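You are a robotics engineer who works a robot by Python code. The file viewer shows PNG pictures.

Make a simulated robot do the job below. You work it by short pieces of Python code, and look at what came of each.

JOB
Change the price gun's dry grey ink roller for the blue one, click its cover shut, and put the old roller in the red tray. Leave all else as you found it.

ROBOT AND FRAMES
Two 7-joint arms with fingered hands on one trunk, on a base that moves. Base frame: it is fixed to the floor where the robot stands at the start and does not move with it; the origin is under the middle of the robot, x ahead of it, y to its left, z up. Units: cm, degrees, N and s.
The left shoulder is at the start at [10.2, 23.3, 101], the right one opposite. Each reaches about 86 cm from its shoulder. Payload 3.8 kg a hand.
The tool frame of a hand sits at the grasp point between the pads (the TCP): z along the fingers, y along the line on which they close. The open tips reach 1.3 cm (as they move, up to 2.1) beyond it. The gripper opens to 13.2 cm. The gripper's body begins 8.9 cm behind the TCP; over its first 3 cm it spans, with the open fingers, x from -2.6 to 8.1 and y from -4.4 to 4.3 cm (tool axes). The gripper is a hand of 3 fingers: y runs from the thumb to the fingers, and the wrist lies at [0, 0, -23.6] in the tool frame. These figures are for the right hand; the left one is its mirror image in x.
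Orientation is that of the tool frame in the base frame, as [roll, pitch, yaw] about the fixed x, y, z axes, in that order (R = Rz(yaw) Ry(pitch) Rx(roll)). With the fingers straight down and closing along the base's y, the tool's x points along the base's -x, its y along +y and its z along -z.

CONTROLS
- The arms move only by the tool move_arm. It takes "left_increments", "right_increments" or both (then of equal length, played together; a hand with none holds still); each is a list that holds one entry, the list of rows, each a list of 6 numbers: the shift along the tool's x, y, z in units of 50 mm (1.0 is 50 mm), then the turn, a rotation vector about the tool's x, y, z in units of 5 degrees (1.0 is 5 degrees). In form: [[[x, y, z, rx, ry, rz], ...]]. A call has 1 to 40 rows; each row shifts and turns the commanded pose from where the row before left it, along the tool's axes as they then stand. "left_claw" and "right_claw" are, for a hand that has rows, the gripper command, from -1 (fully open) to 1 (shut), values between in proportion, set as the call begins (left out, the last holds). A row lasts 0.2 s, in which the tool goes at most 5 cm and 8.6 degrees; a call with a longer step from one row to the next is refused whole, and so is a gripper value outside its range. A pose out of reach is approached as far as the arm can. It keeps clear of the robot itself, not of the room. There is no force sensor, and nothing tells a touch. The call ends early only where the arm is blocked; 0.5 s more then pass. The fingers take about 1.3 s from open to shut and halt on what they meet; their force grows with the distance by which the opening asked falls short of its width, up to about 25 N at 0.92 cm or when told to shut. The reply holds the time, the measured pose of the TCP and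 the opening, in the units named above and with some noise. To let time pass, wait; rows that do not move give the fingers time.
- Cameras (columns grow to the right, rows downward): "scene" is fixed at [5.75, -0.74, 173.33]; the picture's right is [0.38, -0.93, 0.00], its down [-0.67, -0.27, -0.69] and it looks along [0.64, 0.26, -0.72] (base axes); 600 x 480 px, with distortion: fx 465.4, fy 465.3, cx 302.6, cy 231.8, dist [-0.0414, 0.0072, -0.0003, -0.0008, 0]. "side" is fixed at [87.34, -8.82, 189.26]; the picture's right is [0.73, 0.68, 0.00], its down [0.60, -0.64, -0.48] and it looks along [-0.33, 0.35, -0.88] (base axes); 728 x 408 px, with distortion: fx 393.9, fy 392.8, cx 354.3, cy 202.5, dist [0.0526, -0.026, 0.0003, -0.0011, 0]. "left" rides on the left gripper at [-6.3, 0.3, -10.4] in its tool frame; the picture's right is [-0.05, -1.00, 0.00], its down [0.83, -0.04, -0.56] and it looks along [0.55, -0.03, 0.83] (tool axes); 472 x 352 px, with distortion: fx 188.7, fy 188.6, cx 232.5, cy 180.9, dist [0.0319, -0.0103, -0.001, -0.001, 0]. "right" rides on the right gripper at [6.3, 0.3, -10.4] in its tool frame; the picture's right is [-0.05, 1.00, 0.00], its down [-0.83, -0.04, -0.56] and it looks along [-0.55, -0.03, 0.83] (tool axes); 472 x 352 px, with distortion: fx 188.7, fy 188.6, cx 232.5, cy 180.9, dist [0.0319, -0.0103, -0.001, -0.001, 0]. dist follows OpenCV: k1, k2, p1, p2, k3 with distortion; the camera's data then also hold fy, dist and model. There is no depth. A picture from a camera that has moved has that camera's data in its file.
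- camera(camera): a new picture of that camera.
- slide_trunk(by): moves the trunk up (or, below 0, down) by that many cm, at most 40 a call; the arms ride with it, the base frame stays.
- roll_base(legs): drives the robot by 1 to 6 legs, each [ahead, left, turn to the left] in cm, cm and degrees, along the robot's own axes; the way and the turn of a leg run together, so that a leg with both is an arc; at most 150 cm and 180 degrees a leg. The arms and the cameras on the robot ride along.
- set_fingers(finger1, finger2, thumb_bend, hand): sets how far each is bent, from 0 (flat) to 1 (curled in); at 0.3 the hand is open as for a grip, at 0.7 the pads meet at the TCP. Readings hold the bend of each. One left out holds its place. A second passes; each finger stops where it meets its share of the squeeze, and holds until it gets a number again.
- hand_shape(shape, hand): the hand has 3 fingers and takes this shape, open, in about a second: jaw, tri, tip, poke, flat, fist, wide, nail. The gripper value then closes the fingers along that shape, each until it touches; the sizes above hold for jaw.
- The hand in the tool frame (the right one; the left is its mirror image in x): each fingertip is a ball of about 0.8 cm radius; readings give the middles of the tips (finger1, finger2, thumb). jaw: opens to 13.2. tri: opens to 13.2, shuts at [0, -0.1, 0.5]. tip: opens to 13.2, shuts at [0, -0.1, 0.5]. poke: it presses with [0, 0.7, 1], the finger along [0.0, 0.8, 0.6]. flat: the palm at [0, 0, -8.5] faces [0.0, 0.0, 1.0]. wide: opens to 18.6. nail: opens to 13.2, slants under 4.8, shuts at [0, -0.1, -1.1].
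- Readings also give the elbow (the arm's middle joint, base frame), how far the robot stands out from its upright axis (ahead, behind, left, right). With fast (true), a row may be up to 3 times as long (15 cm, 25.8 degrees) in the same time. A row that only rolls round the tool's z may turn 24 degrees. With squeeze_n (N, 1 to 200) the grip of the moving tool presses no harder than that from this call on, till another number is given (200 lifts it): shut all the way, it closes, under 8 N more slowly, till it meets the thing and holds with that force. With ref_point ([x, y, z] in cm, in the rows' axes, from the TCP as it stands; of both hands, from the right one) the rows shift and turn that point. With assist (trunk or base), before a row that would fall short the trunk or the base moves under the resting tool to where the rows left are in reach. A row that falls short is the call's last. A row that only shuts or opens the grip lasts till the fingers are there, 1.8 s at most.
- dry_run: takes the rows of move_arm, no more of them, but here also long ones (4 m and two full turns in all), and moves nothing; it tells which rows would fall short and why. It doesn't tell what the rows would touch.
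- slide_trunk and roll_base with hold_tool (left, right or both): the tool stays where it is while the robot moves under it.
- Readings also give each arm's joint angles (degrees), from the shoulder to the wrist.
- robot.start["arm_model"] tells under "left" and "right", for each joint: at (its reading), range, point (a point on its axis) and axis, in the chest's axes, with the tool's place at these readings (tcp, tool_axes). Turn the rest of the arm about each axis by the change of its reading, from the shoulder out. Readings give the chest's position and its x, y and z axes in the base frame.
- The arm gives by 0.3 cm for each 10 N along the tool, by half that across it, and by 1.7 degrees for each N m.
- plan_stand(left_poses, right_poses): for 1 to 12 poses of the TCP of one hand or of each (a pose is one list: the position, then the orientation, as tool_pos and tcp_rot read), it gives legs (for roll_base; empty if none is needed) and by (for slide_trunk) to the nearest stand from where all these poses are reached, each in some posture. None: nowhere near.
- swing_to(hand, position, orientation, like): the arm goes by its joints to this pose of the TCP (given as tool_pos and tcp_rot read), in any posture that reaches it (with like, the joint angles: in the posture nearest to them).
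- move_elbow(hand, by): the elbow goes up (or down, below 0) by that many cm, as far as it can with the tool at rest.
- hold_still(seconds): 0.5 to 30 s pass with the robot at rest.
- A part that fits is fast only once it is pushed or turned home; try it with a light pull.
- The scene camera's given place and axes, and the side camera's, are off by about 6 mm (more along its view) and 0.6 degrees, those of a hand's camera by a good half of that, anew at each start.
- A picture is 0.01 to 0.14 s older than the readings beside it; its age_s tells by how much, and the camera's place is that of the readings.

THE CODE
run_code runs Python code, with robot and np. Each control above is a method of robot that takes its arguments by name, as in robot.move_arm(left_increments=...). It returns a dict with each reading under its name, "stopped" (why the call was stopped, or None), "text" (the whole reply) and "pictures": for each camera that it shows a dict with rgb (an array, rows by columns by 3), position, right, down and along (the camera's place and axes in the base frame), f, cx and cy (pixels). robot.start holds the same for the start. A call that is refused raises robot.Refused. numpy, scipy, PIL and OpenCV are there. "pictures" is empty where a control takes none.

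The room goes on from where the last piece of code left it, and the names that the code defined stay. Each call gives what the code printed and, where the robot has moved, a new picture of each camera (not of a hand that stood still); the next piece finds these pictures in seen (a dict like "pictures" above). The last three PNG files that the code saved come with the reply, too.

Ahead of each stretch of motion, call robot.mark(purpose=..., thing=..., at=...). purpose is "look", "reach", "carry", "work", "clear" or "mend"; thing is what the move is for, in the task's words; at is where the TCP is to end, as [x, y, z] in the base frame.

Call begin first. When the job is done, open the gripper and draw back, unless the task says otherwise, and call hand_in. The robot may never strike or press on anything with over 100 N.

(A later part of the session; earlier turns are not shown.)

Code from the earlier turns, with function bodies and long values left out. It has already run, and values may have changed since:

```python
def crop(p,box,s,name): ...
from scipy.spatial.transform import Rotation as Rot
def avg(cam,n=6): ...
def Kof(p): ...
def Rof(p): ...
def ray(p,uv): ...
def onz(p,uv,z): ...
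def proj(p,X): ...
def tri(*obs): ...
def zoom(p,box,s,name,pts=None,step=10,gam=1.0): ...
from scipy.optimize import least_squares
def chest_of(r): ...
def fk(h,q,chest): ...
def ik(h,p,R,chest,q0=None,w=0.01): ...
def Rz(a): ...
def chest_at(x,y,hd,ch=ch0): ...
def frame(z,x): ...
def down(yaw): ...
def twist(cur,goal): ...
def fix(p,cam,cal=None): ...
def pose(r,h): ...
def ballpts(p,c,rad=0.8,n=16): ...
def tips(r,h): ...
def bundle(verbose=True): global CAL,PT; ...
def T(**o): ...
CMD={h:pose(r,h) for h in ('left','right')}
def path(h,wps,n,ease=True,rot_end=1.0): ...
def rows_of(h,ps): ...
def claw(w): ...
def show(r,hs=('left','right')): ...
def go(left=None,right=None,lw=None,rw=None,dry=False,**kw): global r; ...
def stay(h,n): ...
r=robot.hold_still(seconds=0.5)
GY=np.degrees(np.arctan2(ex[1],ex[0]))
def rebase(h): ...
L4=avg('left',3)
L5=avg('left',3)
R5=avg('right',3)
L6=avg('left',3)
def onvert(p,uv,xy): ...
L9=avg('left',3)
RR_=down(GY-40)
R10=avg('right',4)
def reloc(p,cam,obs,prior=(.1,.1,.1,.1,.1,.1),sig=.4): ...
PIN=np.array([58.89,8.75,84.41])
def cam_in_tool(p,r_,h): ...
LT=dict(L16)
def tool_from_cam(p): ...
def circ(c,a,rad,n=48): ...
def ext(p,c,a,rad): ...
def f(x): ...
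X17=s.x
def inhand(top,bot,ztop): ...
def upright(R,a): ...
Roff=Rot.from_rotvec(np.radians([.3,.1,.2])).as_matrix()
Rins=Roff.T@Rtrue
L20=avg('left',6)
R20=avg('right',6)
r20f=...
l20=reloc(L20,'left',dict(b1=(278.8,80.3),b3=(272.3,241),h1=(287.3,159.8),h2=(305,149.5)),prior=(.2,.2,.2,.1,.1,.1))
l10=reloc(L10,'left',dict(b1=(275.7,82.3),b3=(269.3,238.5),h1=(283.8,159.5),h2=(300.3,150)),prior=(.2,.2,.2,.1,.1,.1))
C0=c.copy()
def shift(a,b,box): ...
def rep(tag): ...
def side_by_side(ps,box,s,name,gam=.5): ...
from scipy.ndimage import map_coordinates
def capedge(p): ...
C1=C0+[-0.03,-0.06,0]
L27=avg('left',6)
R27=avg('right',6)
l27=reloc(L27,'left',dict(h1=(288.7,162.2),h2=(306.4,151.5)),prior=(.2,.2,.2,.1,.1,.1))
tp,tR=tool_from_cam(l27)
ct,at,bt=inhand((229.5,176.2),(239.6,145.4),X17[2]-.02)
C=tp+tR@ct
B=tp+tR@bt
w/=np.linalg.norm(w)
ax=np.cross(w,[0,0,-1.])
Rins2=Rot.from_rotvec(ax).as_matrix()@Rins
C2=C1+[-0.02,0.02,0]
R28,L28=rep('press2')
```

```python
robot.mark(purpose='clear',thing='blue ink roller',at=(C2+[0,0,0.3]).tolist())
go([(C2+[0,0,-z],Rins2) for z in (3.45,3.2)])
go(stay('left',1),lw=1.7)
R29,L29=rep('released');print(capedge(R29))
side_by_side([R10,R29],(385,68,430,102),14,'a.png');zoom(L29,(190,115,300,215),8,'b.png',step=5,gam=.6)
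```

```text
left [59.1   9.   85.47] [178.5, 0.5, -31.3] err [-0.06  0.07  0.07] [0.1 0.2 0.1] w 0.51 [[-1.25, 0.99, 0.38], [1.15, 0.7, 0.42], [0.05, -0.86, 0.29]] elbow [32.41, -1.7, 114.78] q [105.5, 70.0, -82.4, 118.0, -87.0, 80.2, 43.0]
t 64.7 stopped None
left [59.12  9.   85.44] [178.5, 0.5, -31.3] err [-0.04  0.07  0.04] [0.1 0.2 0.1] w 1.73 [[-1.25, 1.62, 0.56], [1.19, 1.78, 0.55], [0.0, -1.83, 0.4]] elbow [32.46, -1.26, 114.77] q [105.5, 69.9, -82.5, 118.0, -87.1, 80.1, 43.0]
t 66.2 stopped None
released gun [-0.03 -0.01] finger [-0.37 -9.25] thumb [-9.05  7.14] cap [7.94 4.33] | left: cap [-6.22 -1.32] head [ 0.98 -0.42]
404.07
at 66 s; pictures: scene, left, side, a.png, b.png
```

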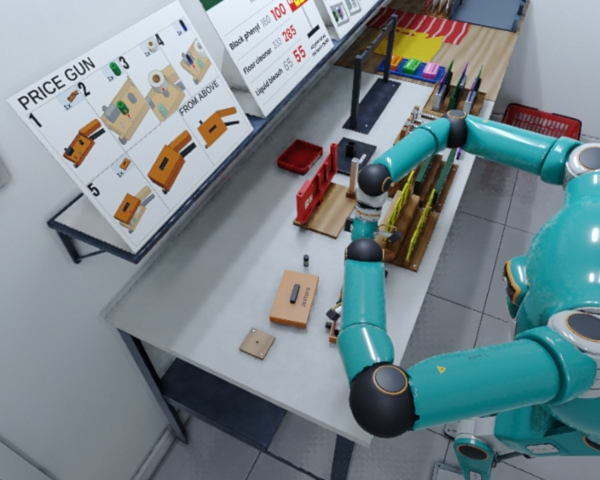

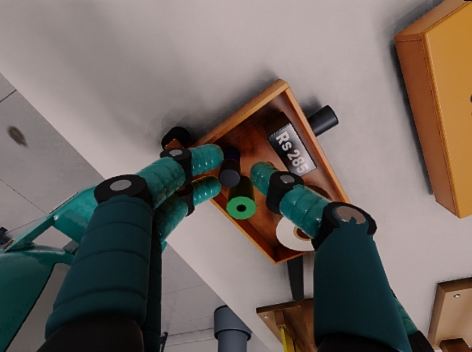

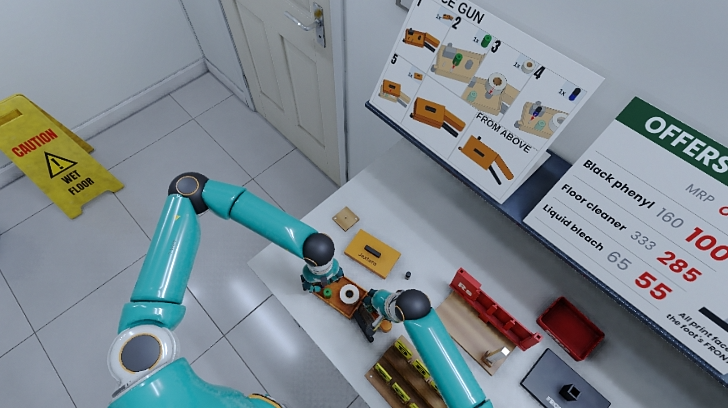

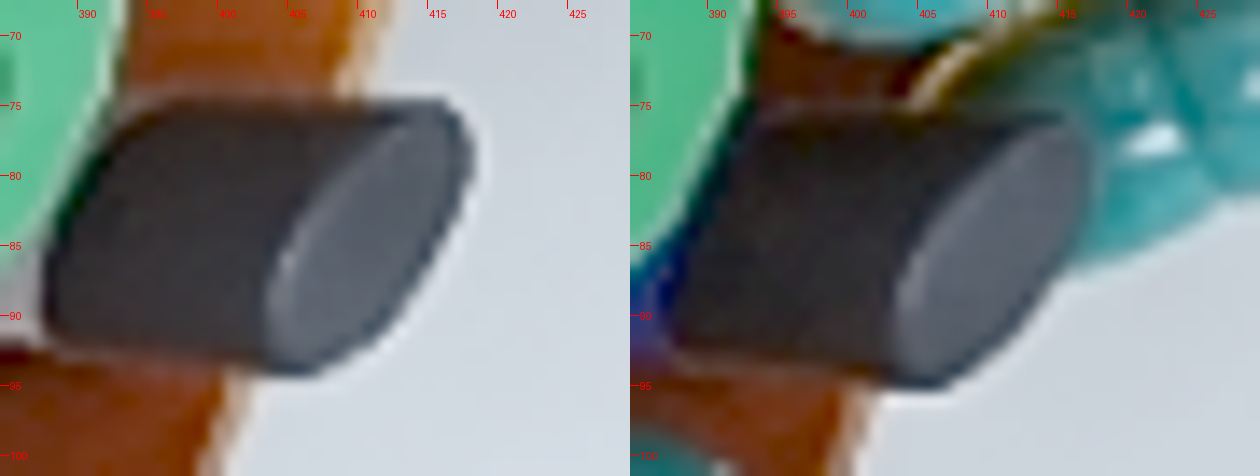

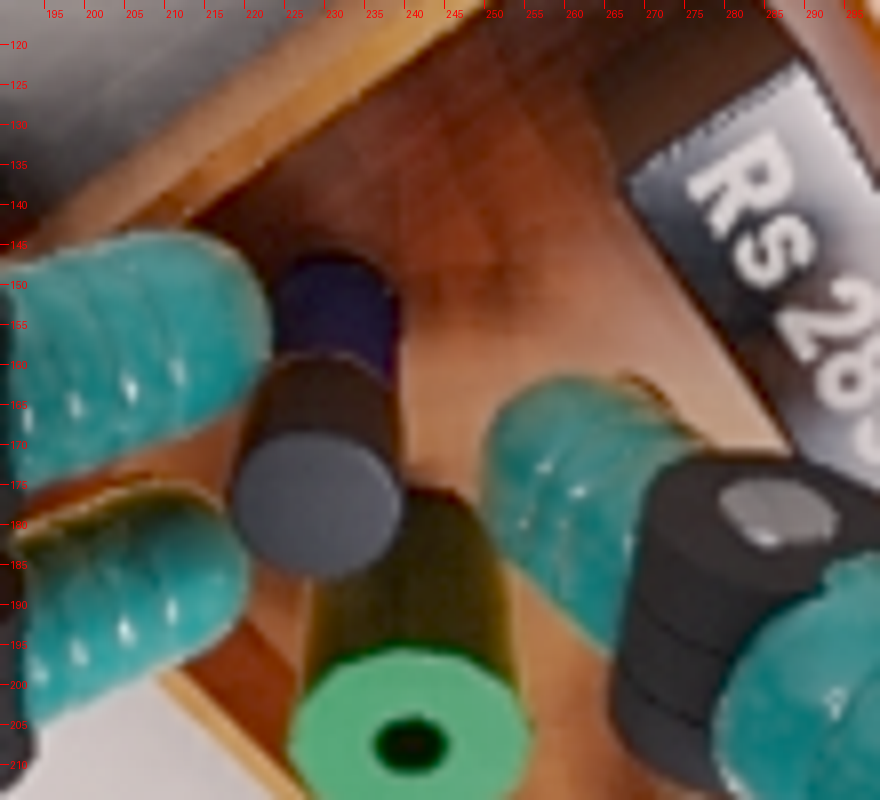

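```python
KC=(PT['k4']+PT['k2'])/2;e=PT['k3']-PT['k4'];KY=np.degrees(np.arctan2(e[1],e[0]));print(KC,KY)
c=CMD['left'][0]
robot.mark(purpose='reach',thing="price gun's cover",at=[KC[0],KC[1],87.8])
RK=Roff.T@down(KY)
go(path('left',[(c+[0,0,2.4],Rins2),([59.8,13,89.6],down(GY-28)),([62.5,23.3,89.3],RK),([KC[0],KC[1],87.8],RK)],16),lw=2.8)
L30=avg('left',4);R30=avg('right',6);D30=avg('side',6);r30=r
zoom(L30,(130,15,360,260),5,'a.png');zoom(R30,(240,20,450,200),6,'b.png',gam=.7)
```

```text
[62.8901213  25.10144721 84.57442035] 9.305955317484415
left [62.74 25.16 87.87] [-179.9, 0.2, 9.1] err [-0.15  0.06  0.07] [ 0.4  0.3 -0. ] w 2.7 [[-1.17, 2.32, 0.52], [1.21, 2.15, 0.53], [-0.04, -2.3, 0.46]] elbow [41.87, 3.87, 114.37] q [111.3, 51.1, -82.9, 74.4, -82.1, 84.2, 59.3]
t 69.9 stopped None
at 70 s; pictures: scene, left, side, a.png, b.png
```

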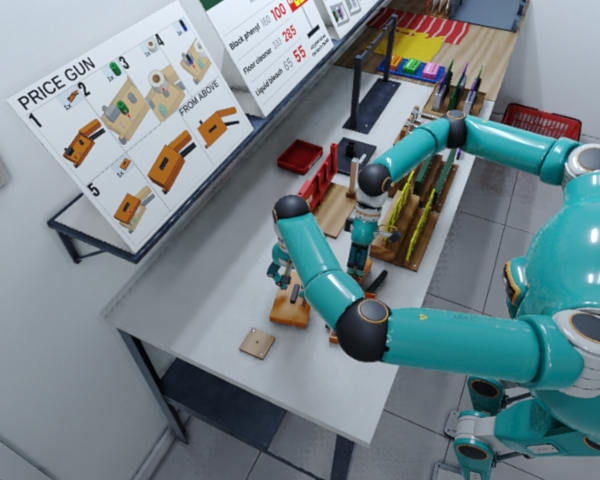

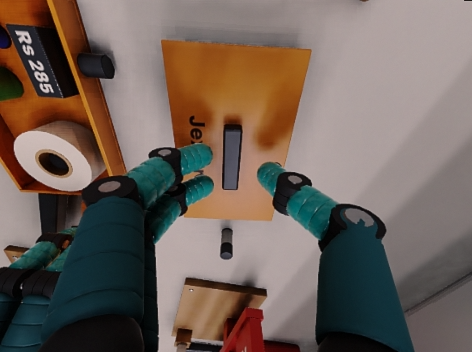

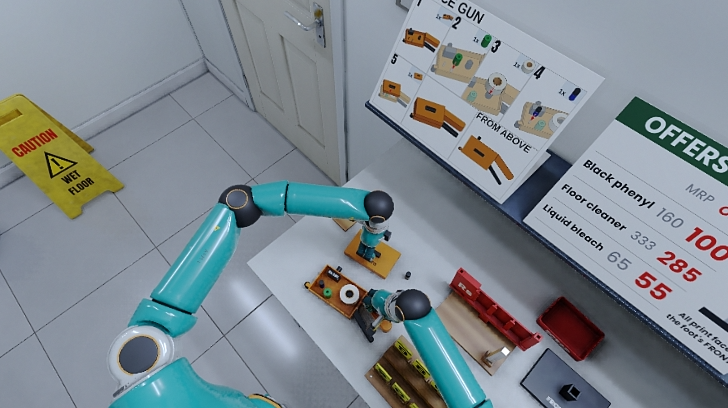

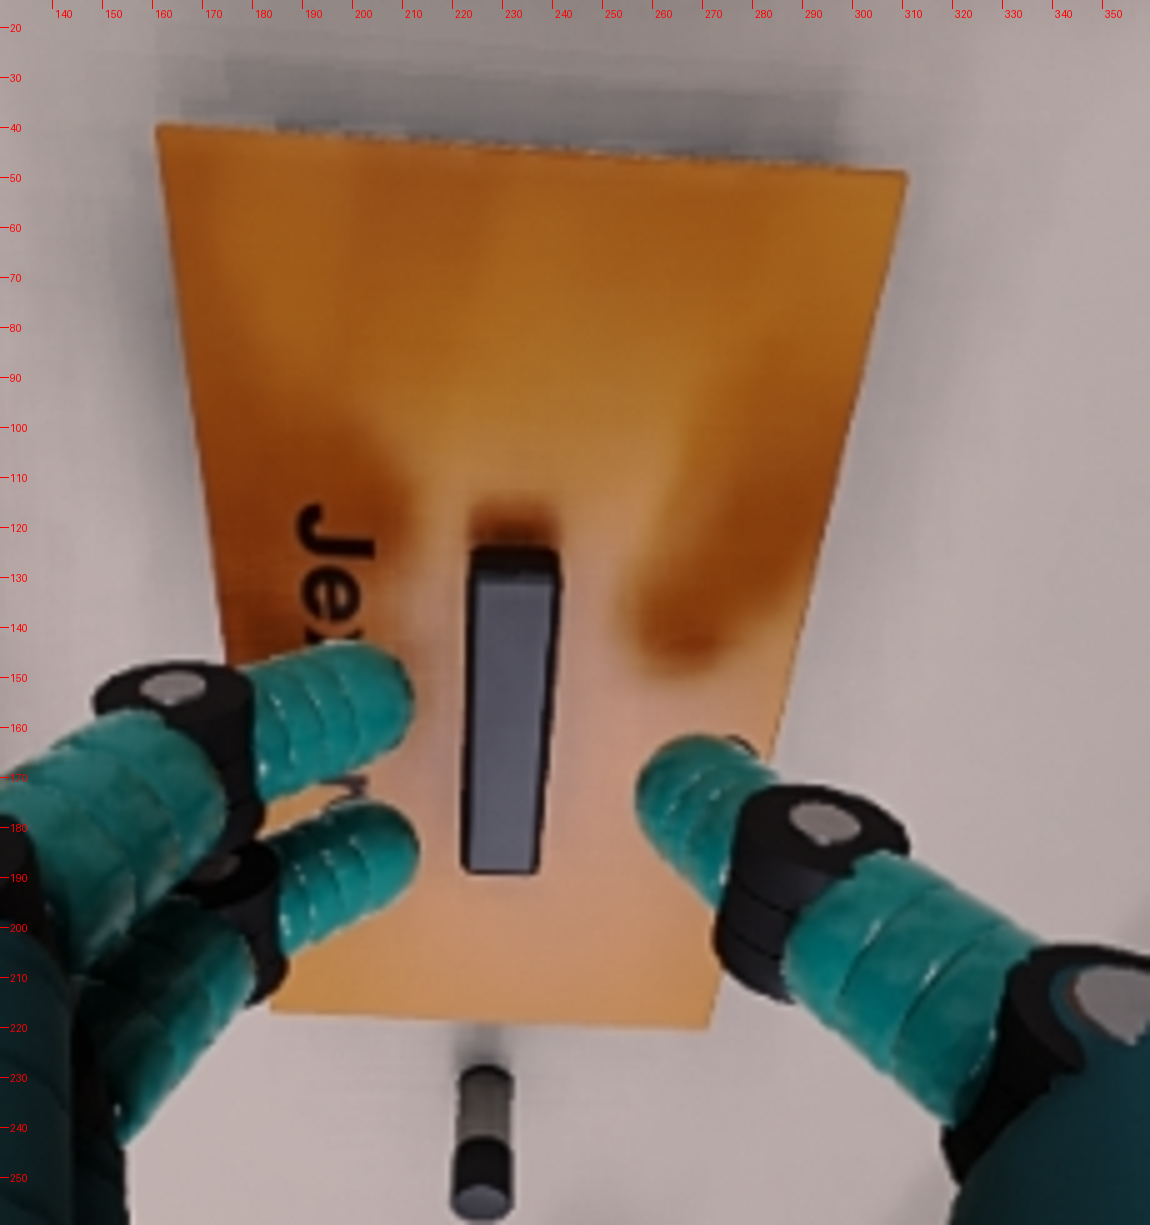

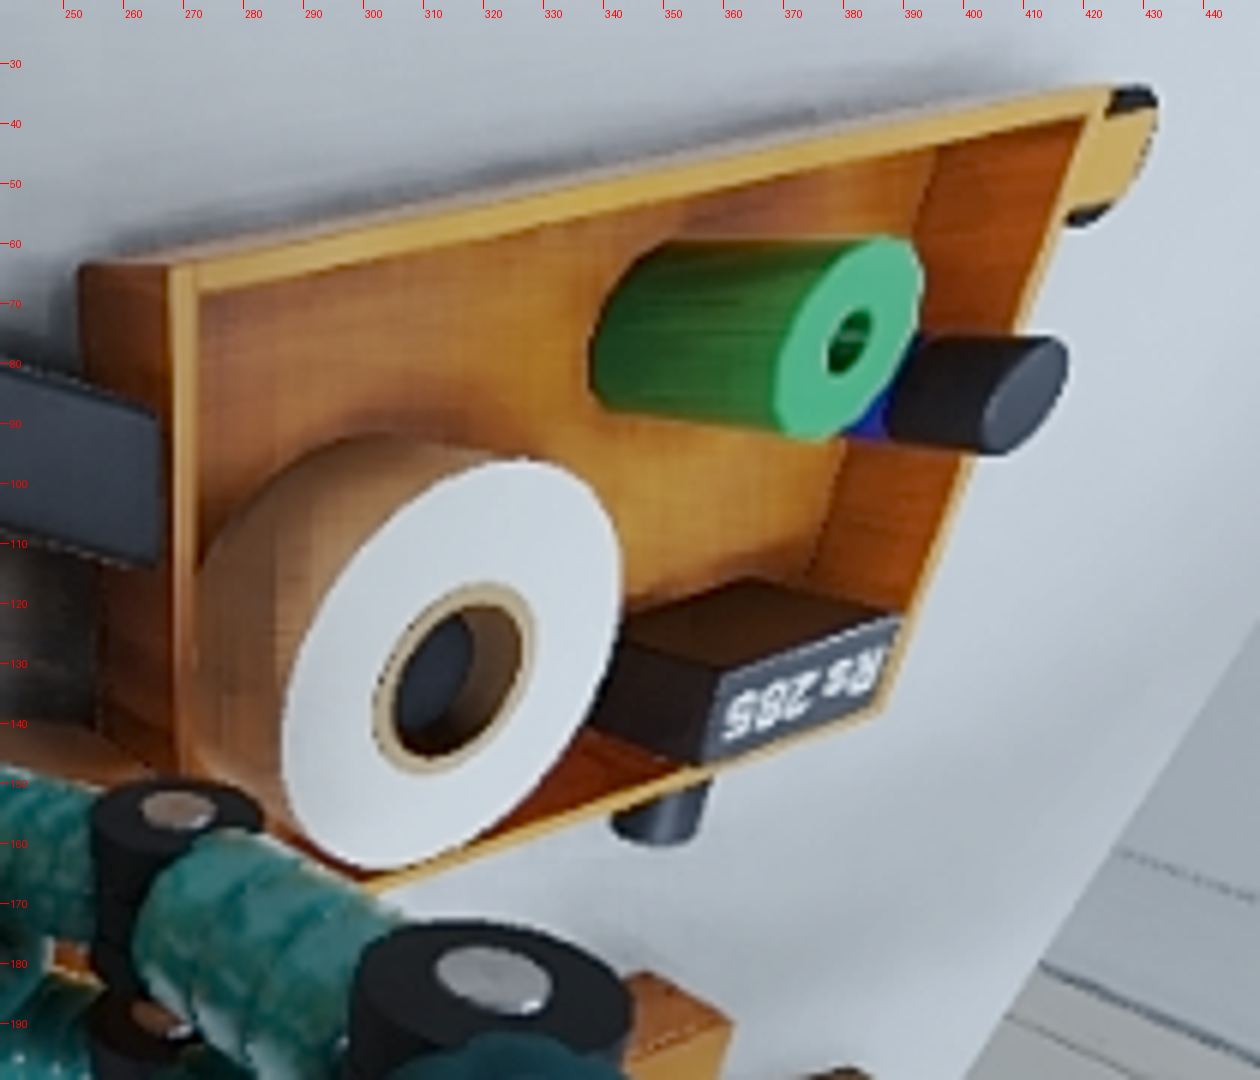

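```python
def edgepts(p,a,b,spans,ch='sat',w=3.0,n=12):
    rgb=p['rgb'].astype(float)
    g=(rgb[...,0]-rgb[...,2]) if ch=='sat' else rgb.mean(2)
    a=np.array(a,float);b=np.array(b,float);d=(b-a)/np.linalg.norm(b-a);nn=np.array([-d[1],d[0]]);out=[]
    for s0,s1 in spans:
        for t in np.linspace(s0,s1,n):
            ss=np.arange(-w,w,.1);c=a+(b-a)*t
            pr=np.mean([map_coordinates(g,[(c+k*d)[1]+ss*nn[1],(c+k*d)[0]+ss*nn[0]],order=1) for k in (-1,0,1)],0)
            gr=np.abs(np.gradient(pr));gr=np.where(gr>.5*gr.max(),gr,0);out.append(c+nn*(gr@ss/gr.sum()))
    return np.array(out)
CW,CH=13.76,8.52
CM=np.array([[-CW/2,-CH/2,0],[CW/2,-CH/2,0],[CW/2,CH/2,0],[-CW/2,CH/2,0]])  # c4,c3,c2,c1
def coverpose(p,cs,cam=LT,level=None,verbose=True):
    # cs: rough pixels of c4,c3,c2,c1; edges that the fingers leave free
    E=[(0,3,[(.08,.92)]),(0,1,[(.04,.5)]),(3,2,[(.04,.55),(.9,.97)]),(1,2,[(.12,.92)])]
    P=[(i,j,edgepts(p,cs[i],cs[j],sp)) for i,j,sp in E]
    R0_=np.diag([1.,-1,-1])
    def mk(x): return x[:3],Rot.from_rotvec(np.radians(x[3:6])).as_matrix()@R0_
    def f(x):
        t,R=mk(x);X=t+CM@R.T;res=[]
        for i,j,U in P:
            nrm=np.cross(X[i]-cam['position'],X[j]-cam['position']);nrm/=np.linalg.norm(nrm)
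            res+= [ray(cam,u)[1]@nrm*188 for u in U]
        return np.array(res)
    s=least_squares(f,[0,0,2,0,0,0],loss='soft_l1',f_scale=.4)
    if verbose: print('cover in tool',s.x.round(2),'rms',np.sqrt(np.mean(s.fun**2)).round(2))
    return mk(s.x)
cv4=coverpose(L4,[(155.6,36.2),(182.2,230.1),(278.2,233.2),(328.7,46.6)])
cv5=coverpose(L5,[(156.6,35.2),(183,230.1),(278.7,233),(329.7,46)])
cv6=coverpose(L6,[(157.6,35.4),(183.3,229.5),(279,235),(332.4,46.3)])
cv9=coverpose(L9,[(151.6,37),(184.5,233.3),(281,236),(331.5,43.5)])
cv30=coverpose(L30,[(160.8,39.2),(183.8,216.6),(271.2,220.2),(311.2,48.8)])
```

```text
cover in tool [ 0.   -0.06  1.45 -0.12  0.04 -0.12] rms 0.18
cover in tool [-0.02 -0.11  1.47 -0.13 -0.05 -0.03] rms 0.37
cover in tool [-0.01 -0.14  1.38  1.37 -0.1  -0.01] rms 0.45
cover in tool [-0.03 -0.11  1.12  0.37 -0.1  -1.29] rms 0.12
cover in tool [0.06 0.25 3.16 0.03 0.06 0.06] rms 0.41
at 70 s; pictures: none, as the robot has not moved
```

```python
c=CMD['left'][0];d=RK@np.array([.06,.31,0]);d[2]=0
robot.mark(purpose='reach',thing="price gun's cover",at=(c+d+[0,0,-1.75]).tolist())
go(path('left',[(c+d+[0,0,-.9],RK),(c+d+[0,0,-1.75],RK)],4))
go(stay('left',1),lw=0,squeeze_n=14)
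L31=avg('left',3);r31=r
cv31=coverpose(L31,[(155.6,36.2),(182.2,230.1),(278.2,233.2),(328.7,46.6)])
zoom(L31,(130,15,360,260),4,'a.png')
# the body's rim, from the right camera
r30f=reloc(R30,'right',dict(green=(381.1,76.1),h1=(359.7,130.8),h2=(356.4,146.2),b1=(386.9,137.3),b3=(268.2,63.8)))
print([onz(r30f,uv,84.24).round(2) for uv in [(424.6,33.6),(268.1,63.7),(386.9,137.4)]])
print([onz(l10,uv,84.24).round(2) for uv in [(275.7,82.3),(269.3,238.5)]],[onz(l20,uv,84.24).round(2) for uv in [(278.8,80.3),(272.3,241)]])
```

```text
left [62.85 24.85 86.04] [-179.9, 0.2, 9.1] err [-0.15  0.05 -0.01] [ 0.4  0.3 -0. ] w 2.7 [[-1.17, 2.32, 0.52], [1.21, 2.15, 0.53], [-0.01, -2.32, 0.42]] elbow [41.93, 4.11, 113.09] q [109.8, 50.9, -83.4, 75.3, -83.1, 82.5, 60.0]
t 71.0 stopped None
left [62.84 24.81 86.07] [-179.9, 0.2, 9.1] err [-0.16  0.01  0.02] [ 0.4  0.3 -0. ] w 1.2 [[-1.17, 1.62, 0.59], [1.21, 1.64, 0.57], [-0.04, -1.54, 0.46]] elbow [41.93, 4.11, 113.09] q [109.9, 50.9, -83.4, 75.4, -83.1, 82.6, 60.1]
t 71.7 stopped None
cover in tool [ 0.01  0.04  1.49 -0.69  0.28  0.61] rms 0.82
reloc [-0.04 -0.03 -0.12  0.    0.01 -0.03] [[-0.0, -0.3], [0.4, 0.0], [-0.4, 0.2], [-0.1, 0.3], [-0.0, -0.1]]
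[array([57.1 ,  5.41, 84.24]), array([70.77,  7.37, 84.24]), array([55.83, 13.79, 84.24])]
[array([55.93, 13.8 , 84.24]), array([70.66,  7.36, 84.24])] [array([55.91, 13.75, 84.24]), array([70.66,  7.37, 84.24])]
at 72 s; pictures: scene, left, side, a.png
```

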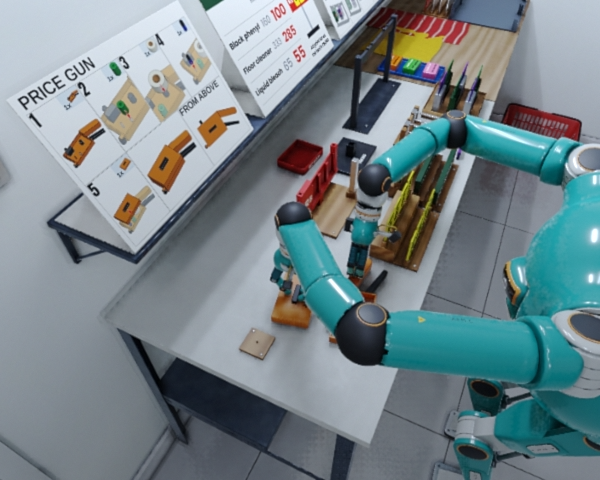

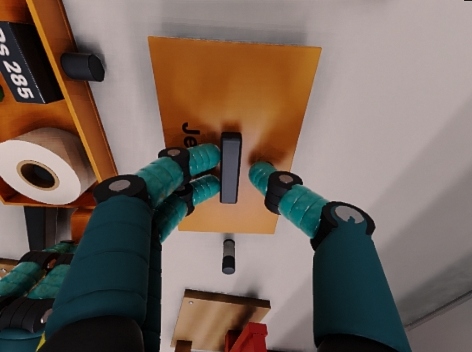

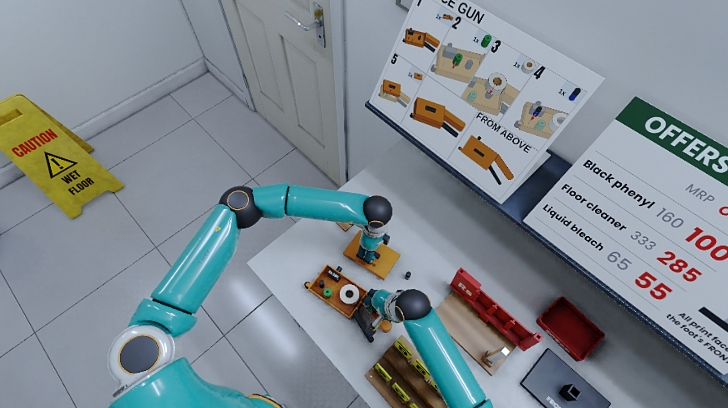

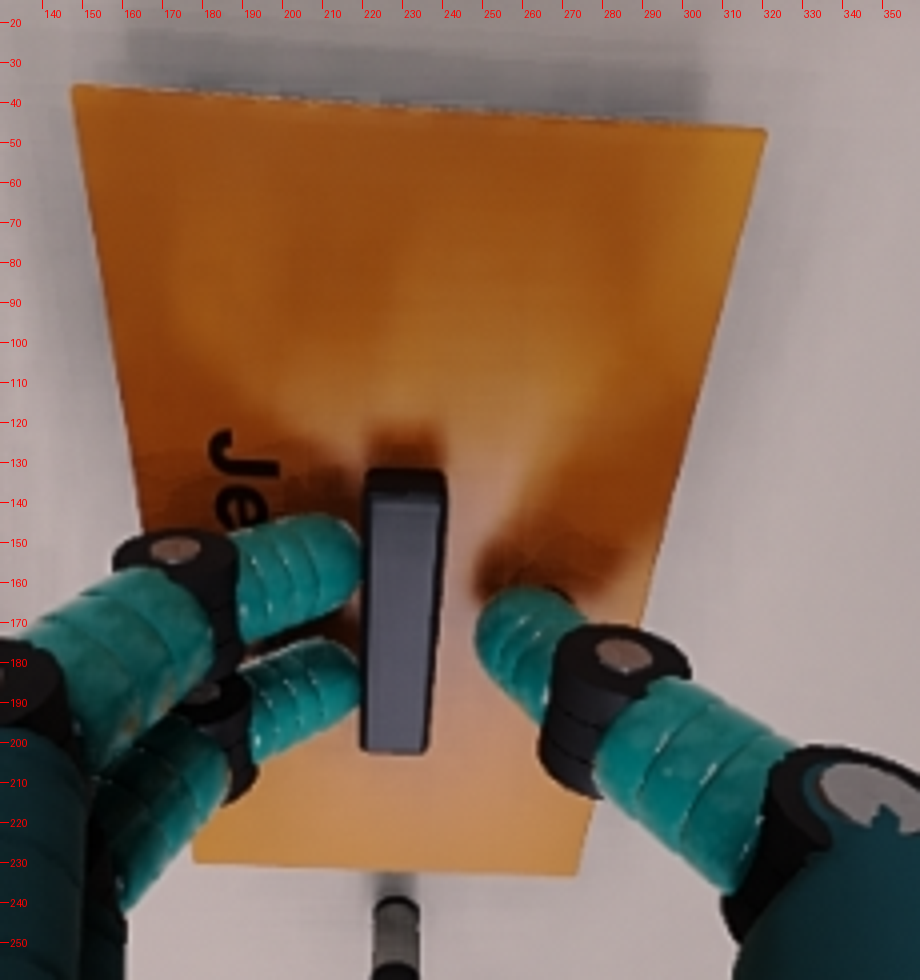

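```python
r=robot.hold_still(seconds=0.8);show(r,['left'])
L31=avg('left',3);r31=r
zoom(L31,(130,15,360,260),4,'a.png')
```

```text
left [62.83 24.82 86.03] [-179.9, 0.2, 9.1] err [-0.17  0.02 -0.02] [ 0.4  0.3 -0. ] w 0.77 [[-1.2, 1.59, 0.51], [1.18, 1.56, 0.49], [0.01, -0.92, 0.42]] elbow [41.93, 4.11, 113.09] q [109.9, 50.9, -83.4, 75.3, -83.1, 82.6, 60.1]
t 72.5 stopped None
at 73 s; pictures: scene, left, side, a.png
```

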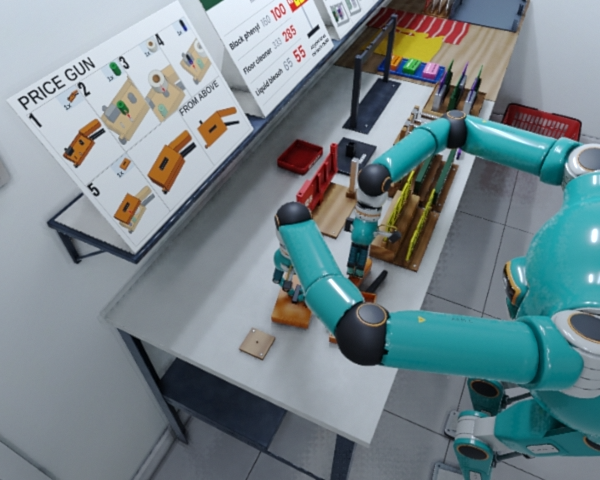

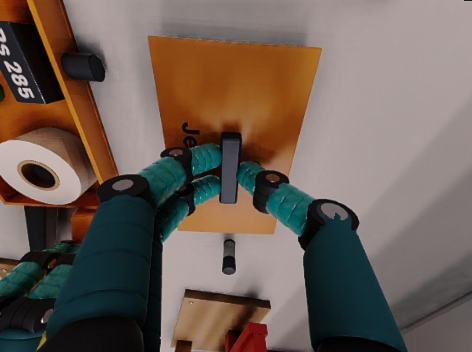

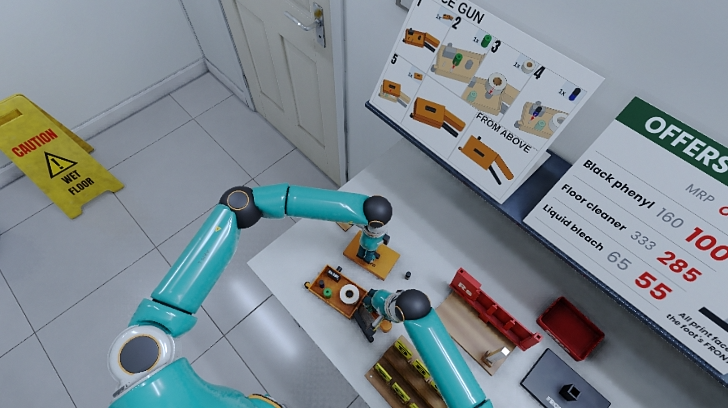

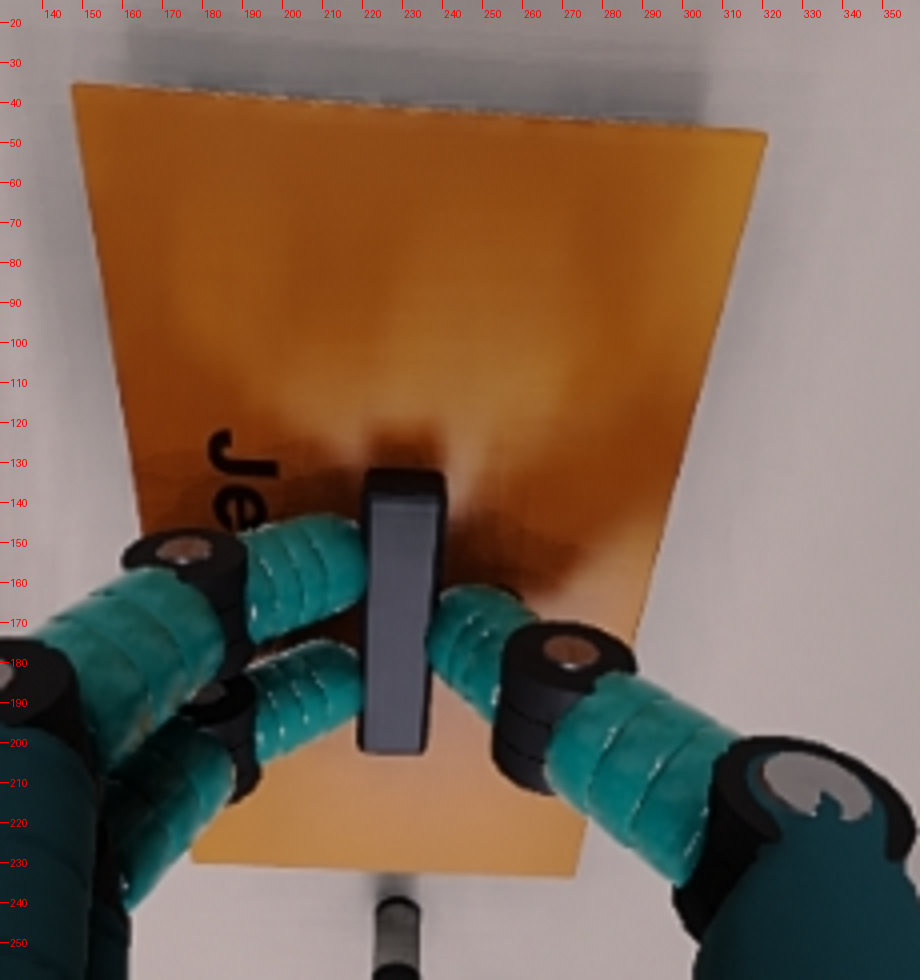

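```python
cv31=coverpose(L31,[(147.2,35.2),(177.5,229.7),(273,233.7),(321.3,47.2)])
BC=np.array([63.30,10.57]);BY=8.4
def tool_for_cover(cv,zc):
    Rt=Rz(BY)@cv[1].T
    return np.r_[BC,zc]-Rt@cv[0],Rt
tp,Rt=tool_for_cover(cv31,87.85);Rc=Roff.T@Rt;print(tp,Rot.from_matrix(Rc).as_euler('xyz',degrees=True))
c=CMD['left'][0]
robot.mark(purpose='carry',thing="price gun's cover",at=tp.tolist())
go(path('left',[(c+[0,-.3,1.8],None),([62.9,20,90.4],Rc),([63.0,13,90.4],Rc),(tp,Rc)],17))
L32=avg('left',4);R32=avg('right',6);r32=r
zoom(L32,(130,0,360,260),4,'a.png');zoom(R32,(235,10,472,200),5,'b.png',gam=.6)
```

```text
cover in tool [ 0.02  0.35  1.44 -0.01 -0.03  0.15] rms 0.19
[63.22669637 10.91504898 89.29108003] [ 1.79702833e+02 -8.03404148e-02  8.35142410e+00]
left [63.34 10.99 89.34] [179.7, -0.1, 8.5] err [0.11 0.07 0.05] [ 0.  -0.   0.1] w 0.7 [[-1.25, 1.49, 0.62], [1.18, 1.56, 0.49], [0.01, -0.92, 0.42]] elbow [35.19, 0.56, 116.67] q [112.5, 64.8, -82.0, 112.5, -81.9, 82.3, 83.5]
t 76.4 stopped None
at 76 s; pictures: scene, left, side, a.png, b.png
```

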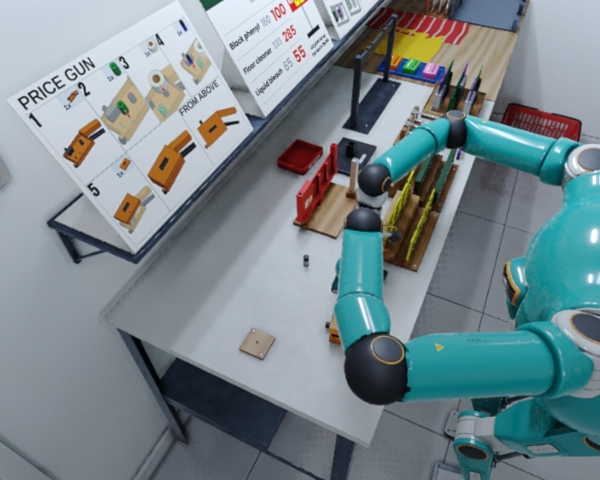

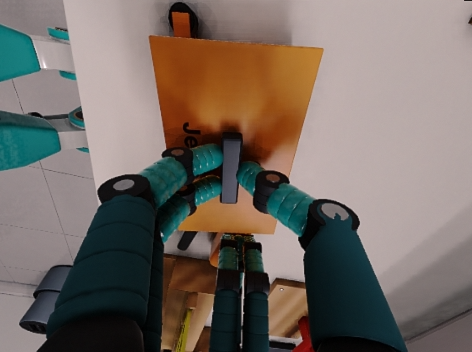

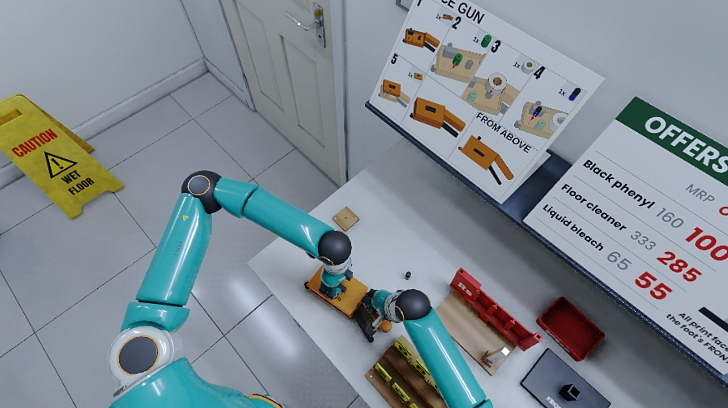

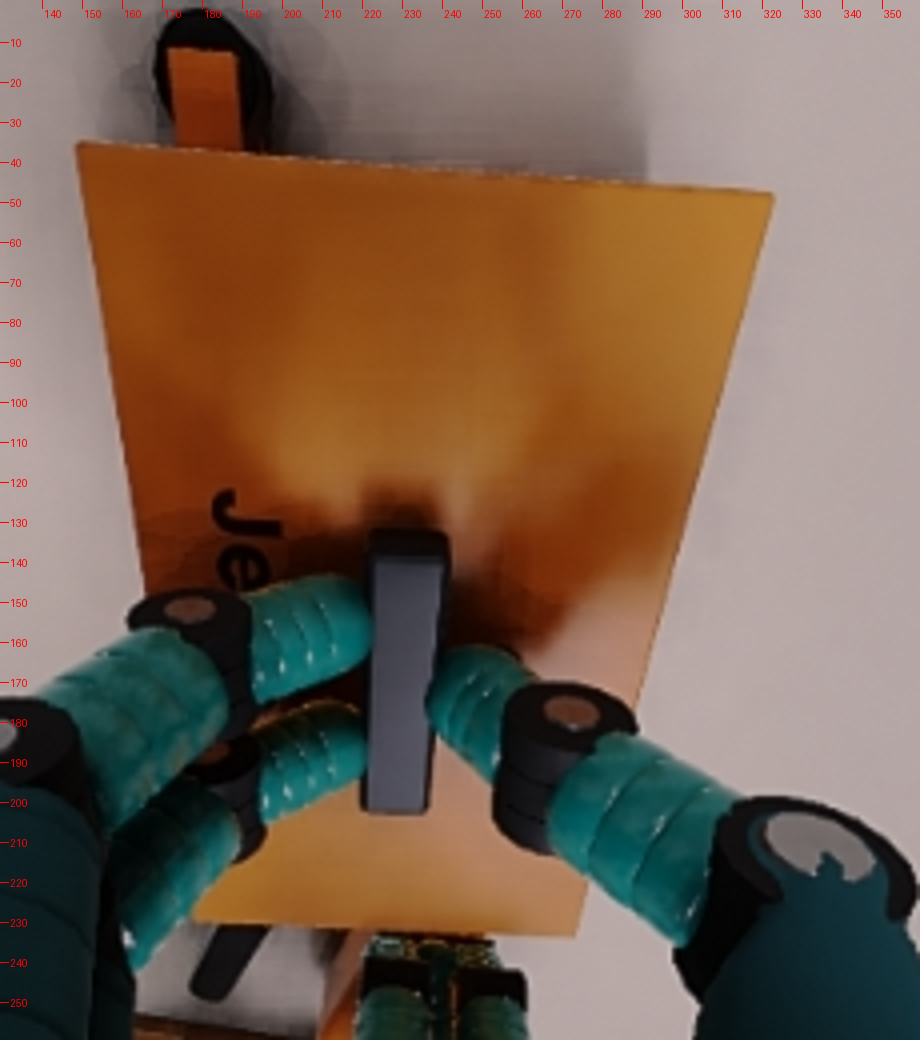

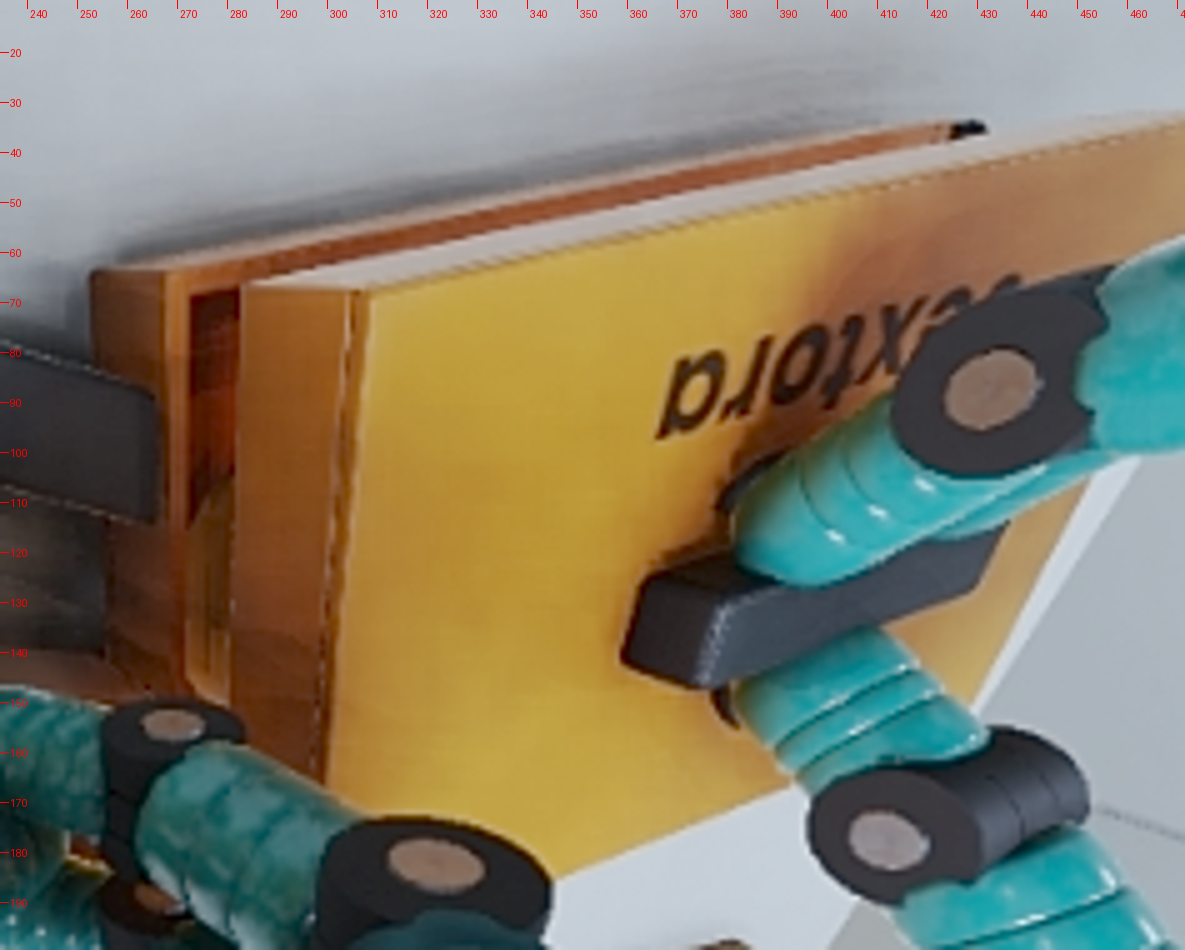

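```python
cv32=coverpose(L32,[(148.3,35),(177.5,229.7),(273.3,233.7),(323.3,48)])
side_by_side([L5,L32],(160,0,210,45),12,'a.png',gam=.8)
side_by_side([L5,L32],(168,222,218,268),12,'b.png',gam=.8)
side_by_side([R5,R32],(245,55,320,115),9,'c.png',gam=.7)
print(shift(R5,R32,(200,70,264,118)),shift(R5,R32,(350,195,388,212)),shift(R30,R32,(200,70,264,118)))
```

```text
cover in tool [ 0.02  0.3   1.44  0.03 -0.27  0.4 ] rms 0.36
[-0.95 -0.95] [-0.21 -0.53] [0.51 0.59]
at 76 s; pictures: a.png, b.png, c.png
```

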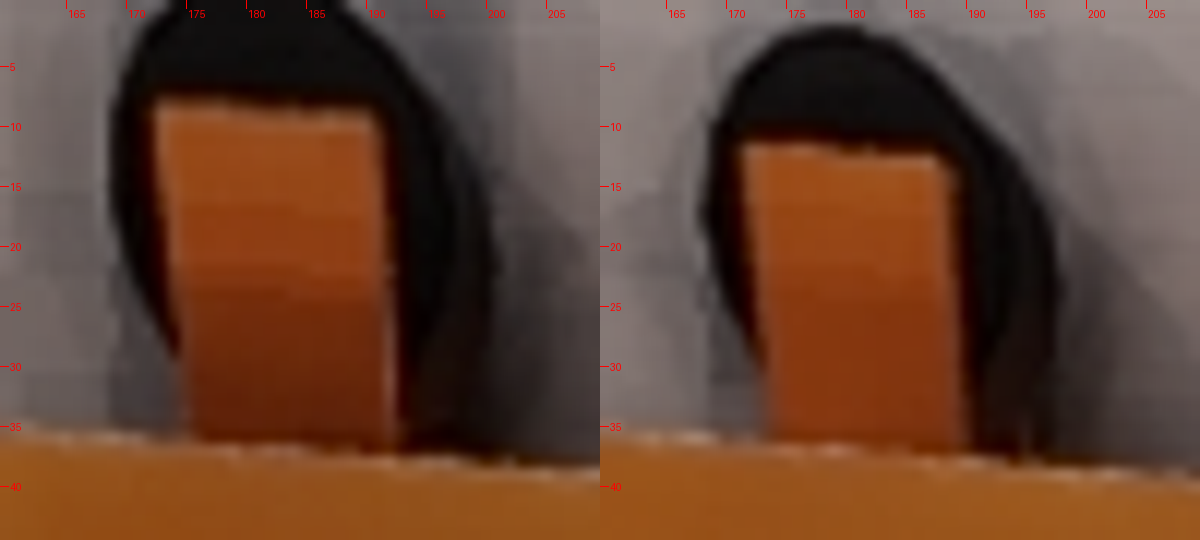

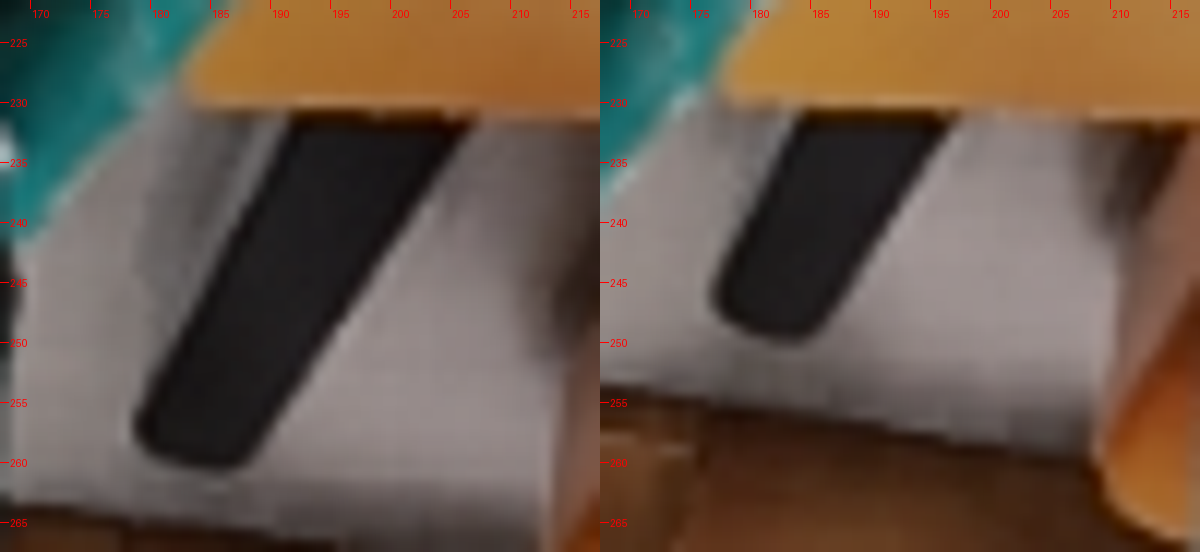

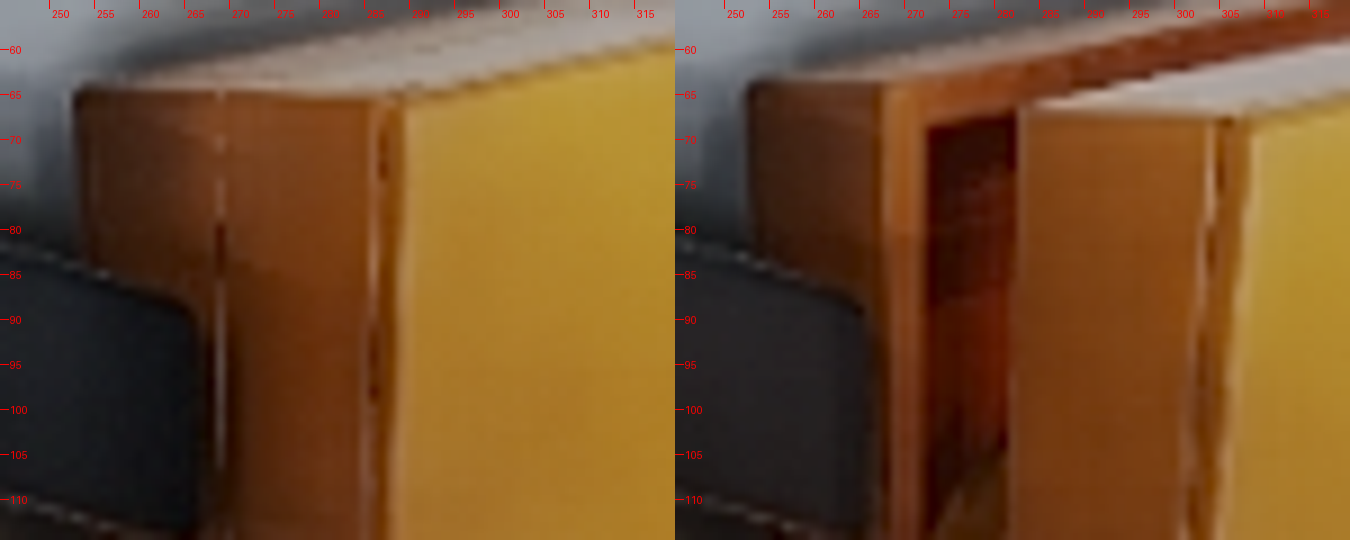

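```python
def incover(cv,uv,z):
    o,d=ray(LT,uv);t,R=cv;o=R.T@(o-t);d=R.T@d;return o+d*(z-o[2])/d[2]
ref=[((172.3,7.5),-2.05),((191,9),-2.05),((183.3,259.3),-2.3)]
now=[(171.2,11.2),(188.3,12.7),(181.5,248.7)]
for h in (1.45,1.6,1.75):
    print(h,[(incover(cv32,n,z-h)-incover(cv5,u,z))[:2].round(2).tolist() for (u,z),n in zip(ref,now)])
print([incover(cv5,u,z).round(2) for u,z in ref])
# right camera: the cover's corner against the body's
for nm,a,b,c_ in (('R5',(252.8,64.3),(269,64.5),(289.3,65.3)),('R32',(252.4,63.4),(267.6,63.6),(308.8,67.4))):
    print(nm,[onvert(r30f,u,[70.74,7.37]).round(2) for u in (a,b,c_)])
print('skirt corner',onvert(r30f,(282.7,66.3),[70.74,7.37]))
for nm,P_,z,us in (('R5',R5,86.29,[((289.3,65.3),(459.5,30.3))]),('R32',R32,87.85,[((308.8,67.4),(471,33))])):
    U=edgepts(P_,*us[0],[(.05,.95)],w=2.5,n=10);X=np.array([onz(r30f,u,z) for u in U]);k=np.polyfit(X[:,0]-63.3,X[:,1],1);print(nm,np.degrees(np.arctan(k[0])).round(2),k[1].round(2))
```

```text
1.45 [[-0.01, -0.09], [-0.01, -0.07], [0.03, -0.05]]
1.6 [[-0.02, -0.12], [-0.02, -0.1], [0.24, -0.1]]
1.75 [[-0.04, -0.16], [-0.04, -0.13], [0.45, -0.15]]
[array([-8.17, -3.85, -2.05]), array([-8.17, -2.87, -2.05]), array([14.72, -5.5 , -2.3 ])]
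R5 [array([70.74,  7.43, 82.2 ]), array([70.74,  7.41, 84.3 ]), array([70.74,  7.42, 86.3 ])]
R32 [array([70.74,  7.37, 82.13]), array([70.74,  7.37, 84.13]), array([70.74,  7.48, 87.78])]
skirt corner [70.74282719  7.47472615 85.72886322]
R5 8.61 6.3
R32 8.35 6.38
at 76 s; pictures: none, as the robot has not moved
```

```python
K0=CMD['left'][0]+[-0.01,-0.10,0];Rc2=Rz(0.1)@Rc
robot.mark(purpose='work',thing="price gun's cover",at=(K0+[0,0,-1.5]).tolist())
go([(K0+[0,0,-z],Rc2) for z in (.15,.45,.75,1.0,1.2,1.4)])
L33=avg('left',4);R33=avg('right',6);r33=r
cv33=coverpose(L33,[(148.3,35),(177.5,229.7),(273.3,233.7),(323.3,48)])
side_by_side([R5,R33],(245,55,320,150),7,'a.png',gam=.7);side_by_side([R5,R33],(380,20,472,65),7,'b.png',gam=.7);side_by_side([L5,L33],(140,0,210,50),9,'c.png',gam=.8)
```

```text
left [63.26 10.81 87.95] [179.7, -0.1, 8.5] err [ 0.04 -0.01  0.06] [ 0. -0.  0.] w 0.8 [[-1.25, 1.49, 0.62], [1.19, 1.47, 0.54], [0.01, -0.92, 0.42]] elbow [35.46, 0.67, 116.48] q [112.4, 64.5, -84.4, 112.8, -83.0, 80.0, 83.7]
t 78.0 stopped None
cover in tool [ 0.03  0.29  1.41 -0.46  0.37  0.19] rms 0.38
at 78 s; pictures: scene, left, side, a.png, b.png, c.png
```

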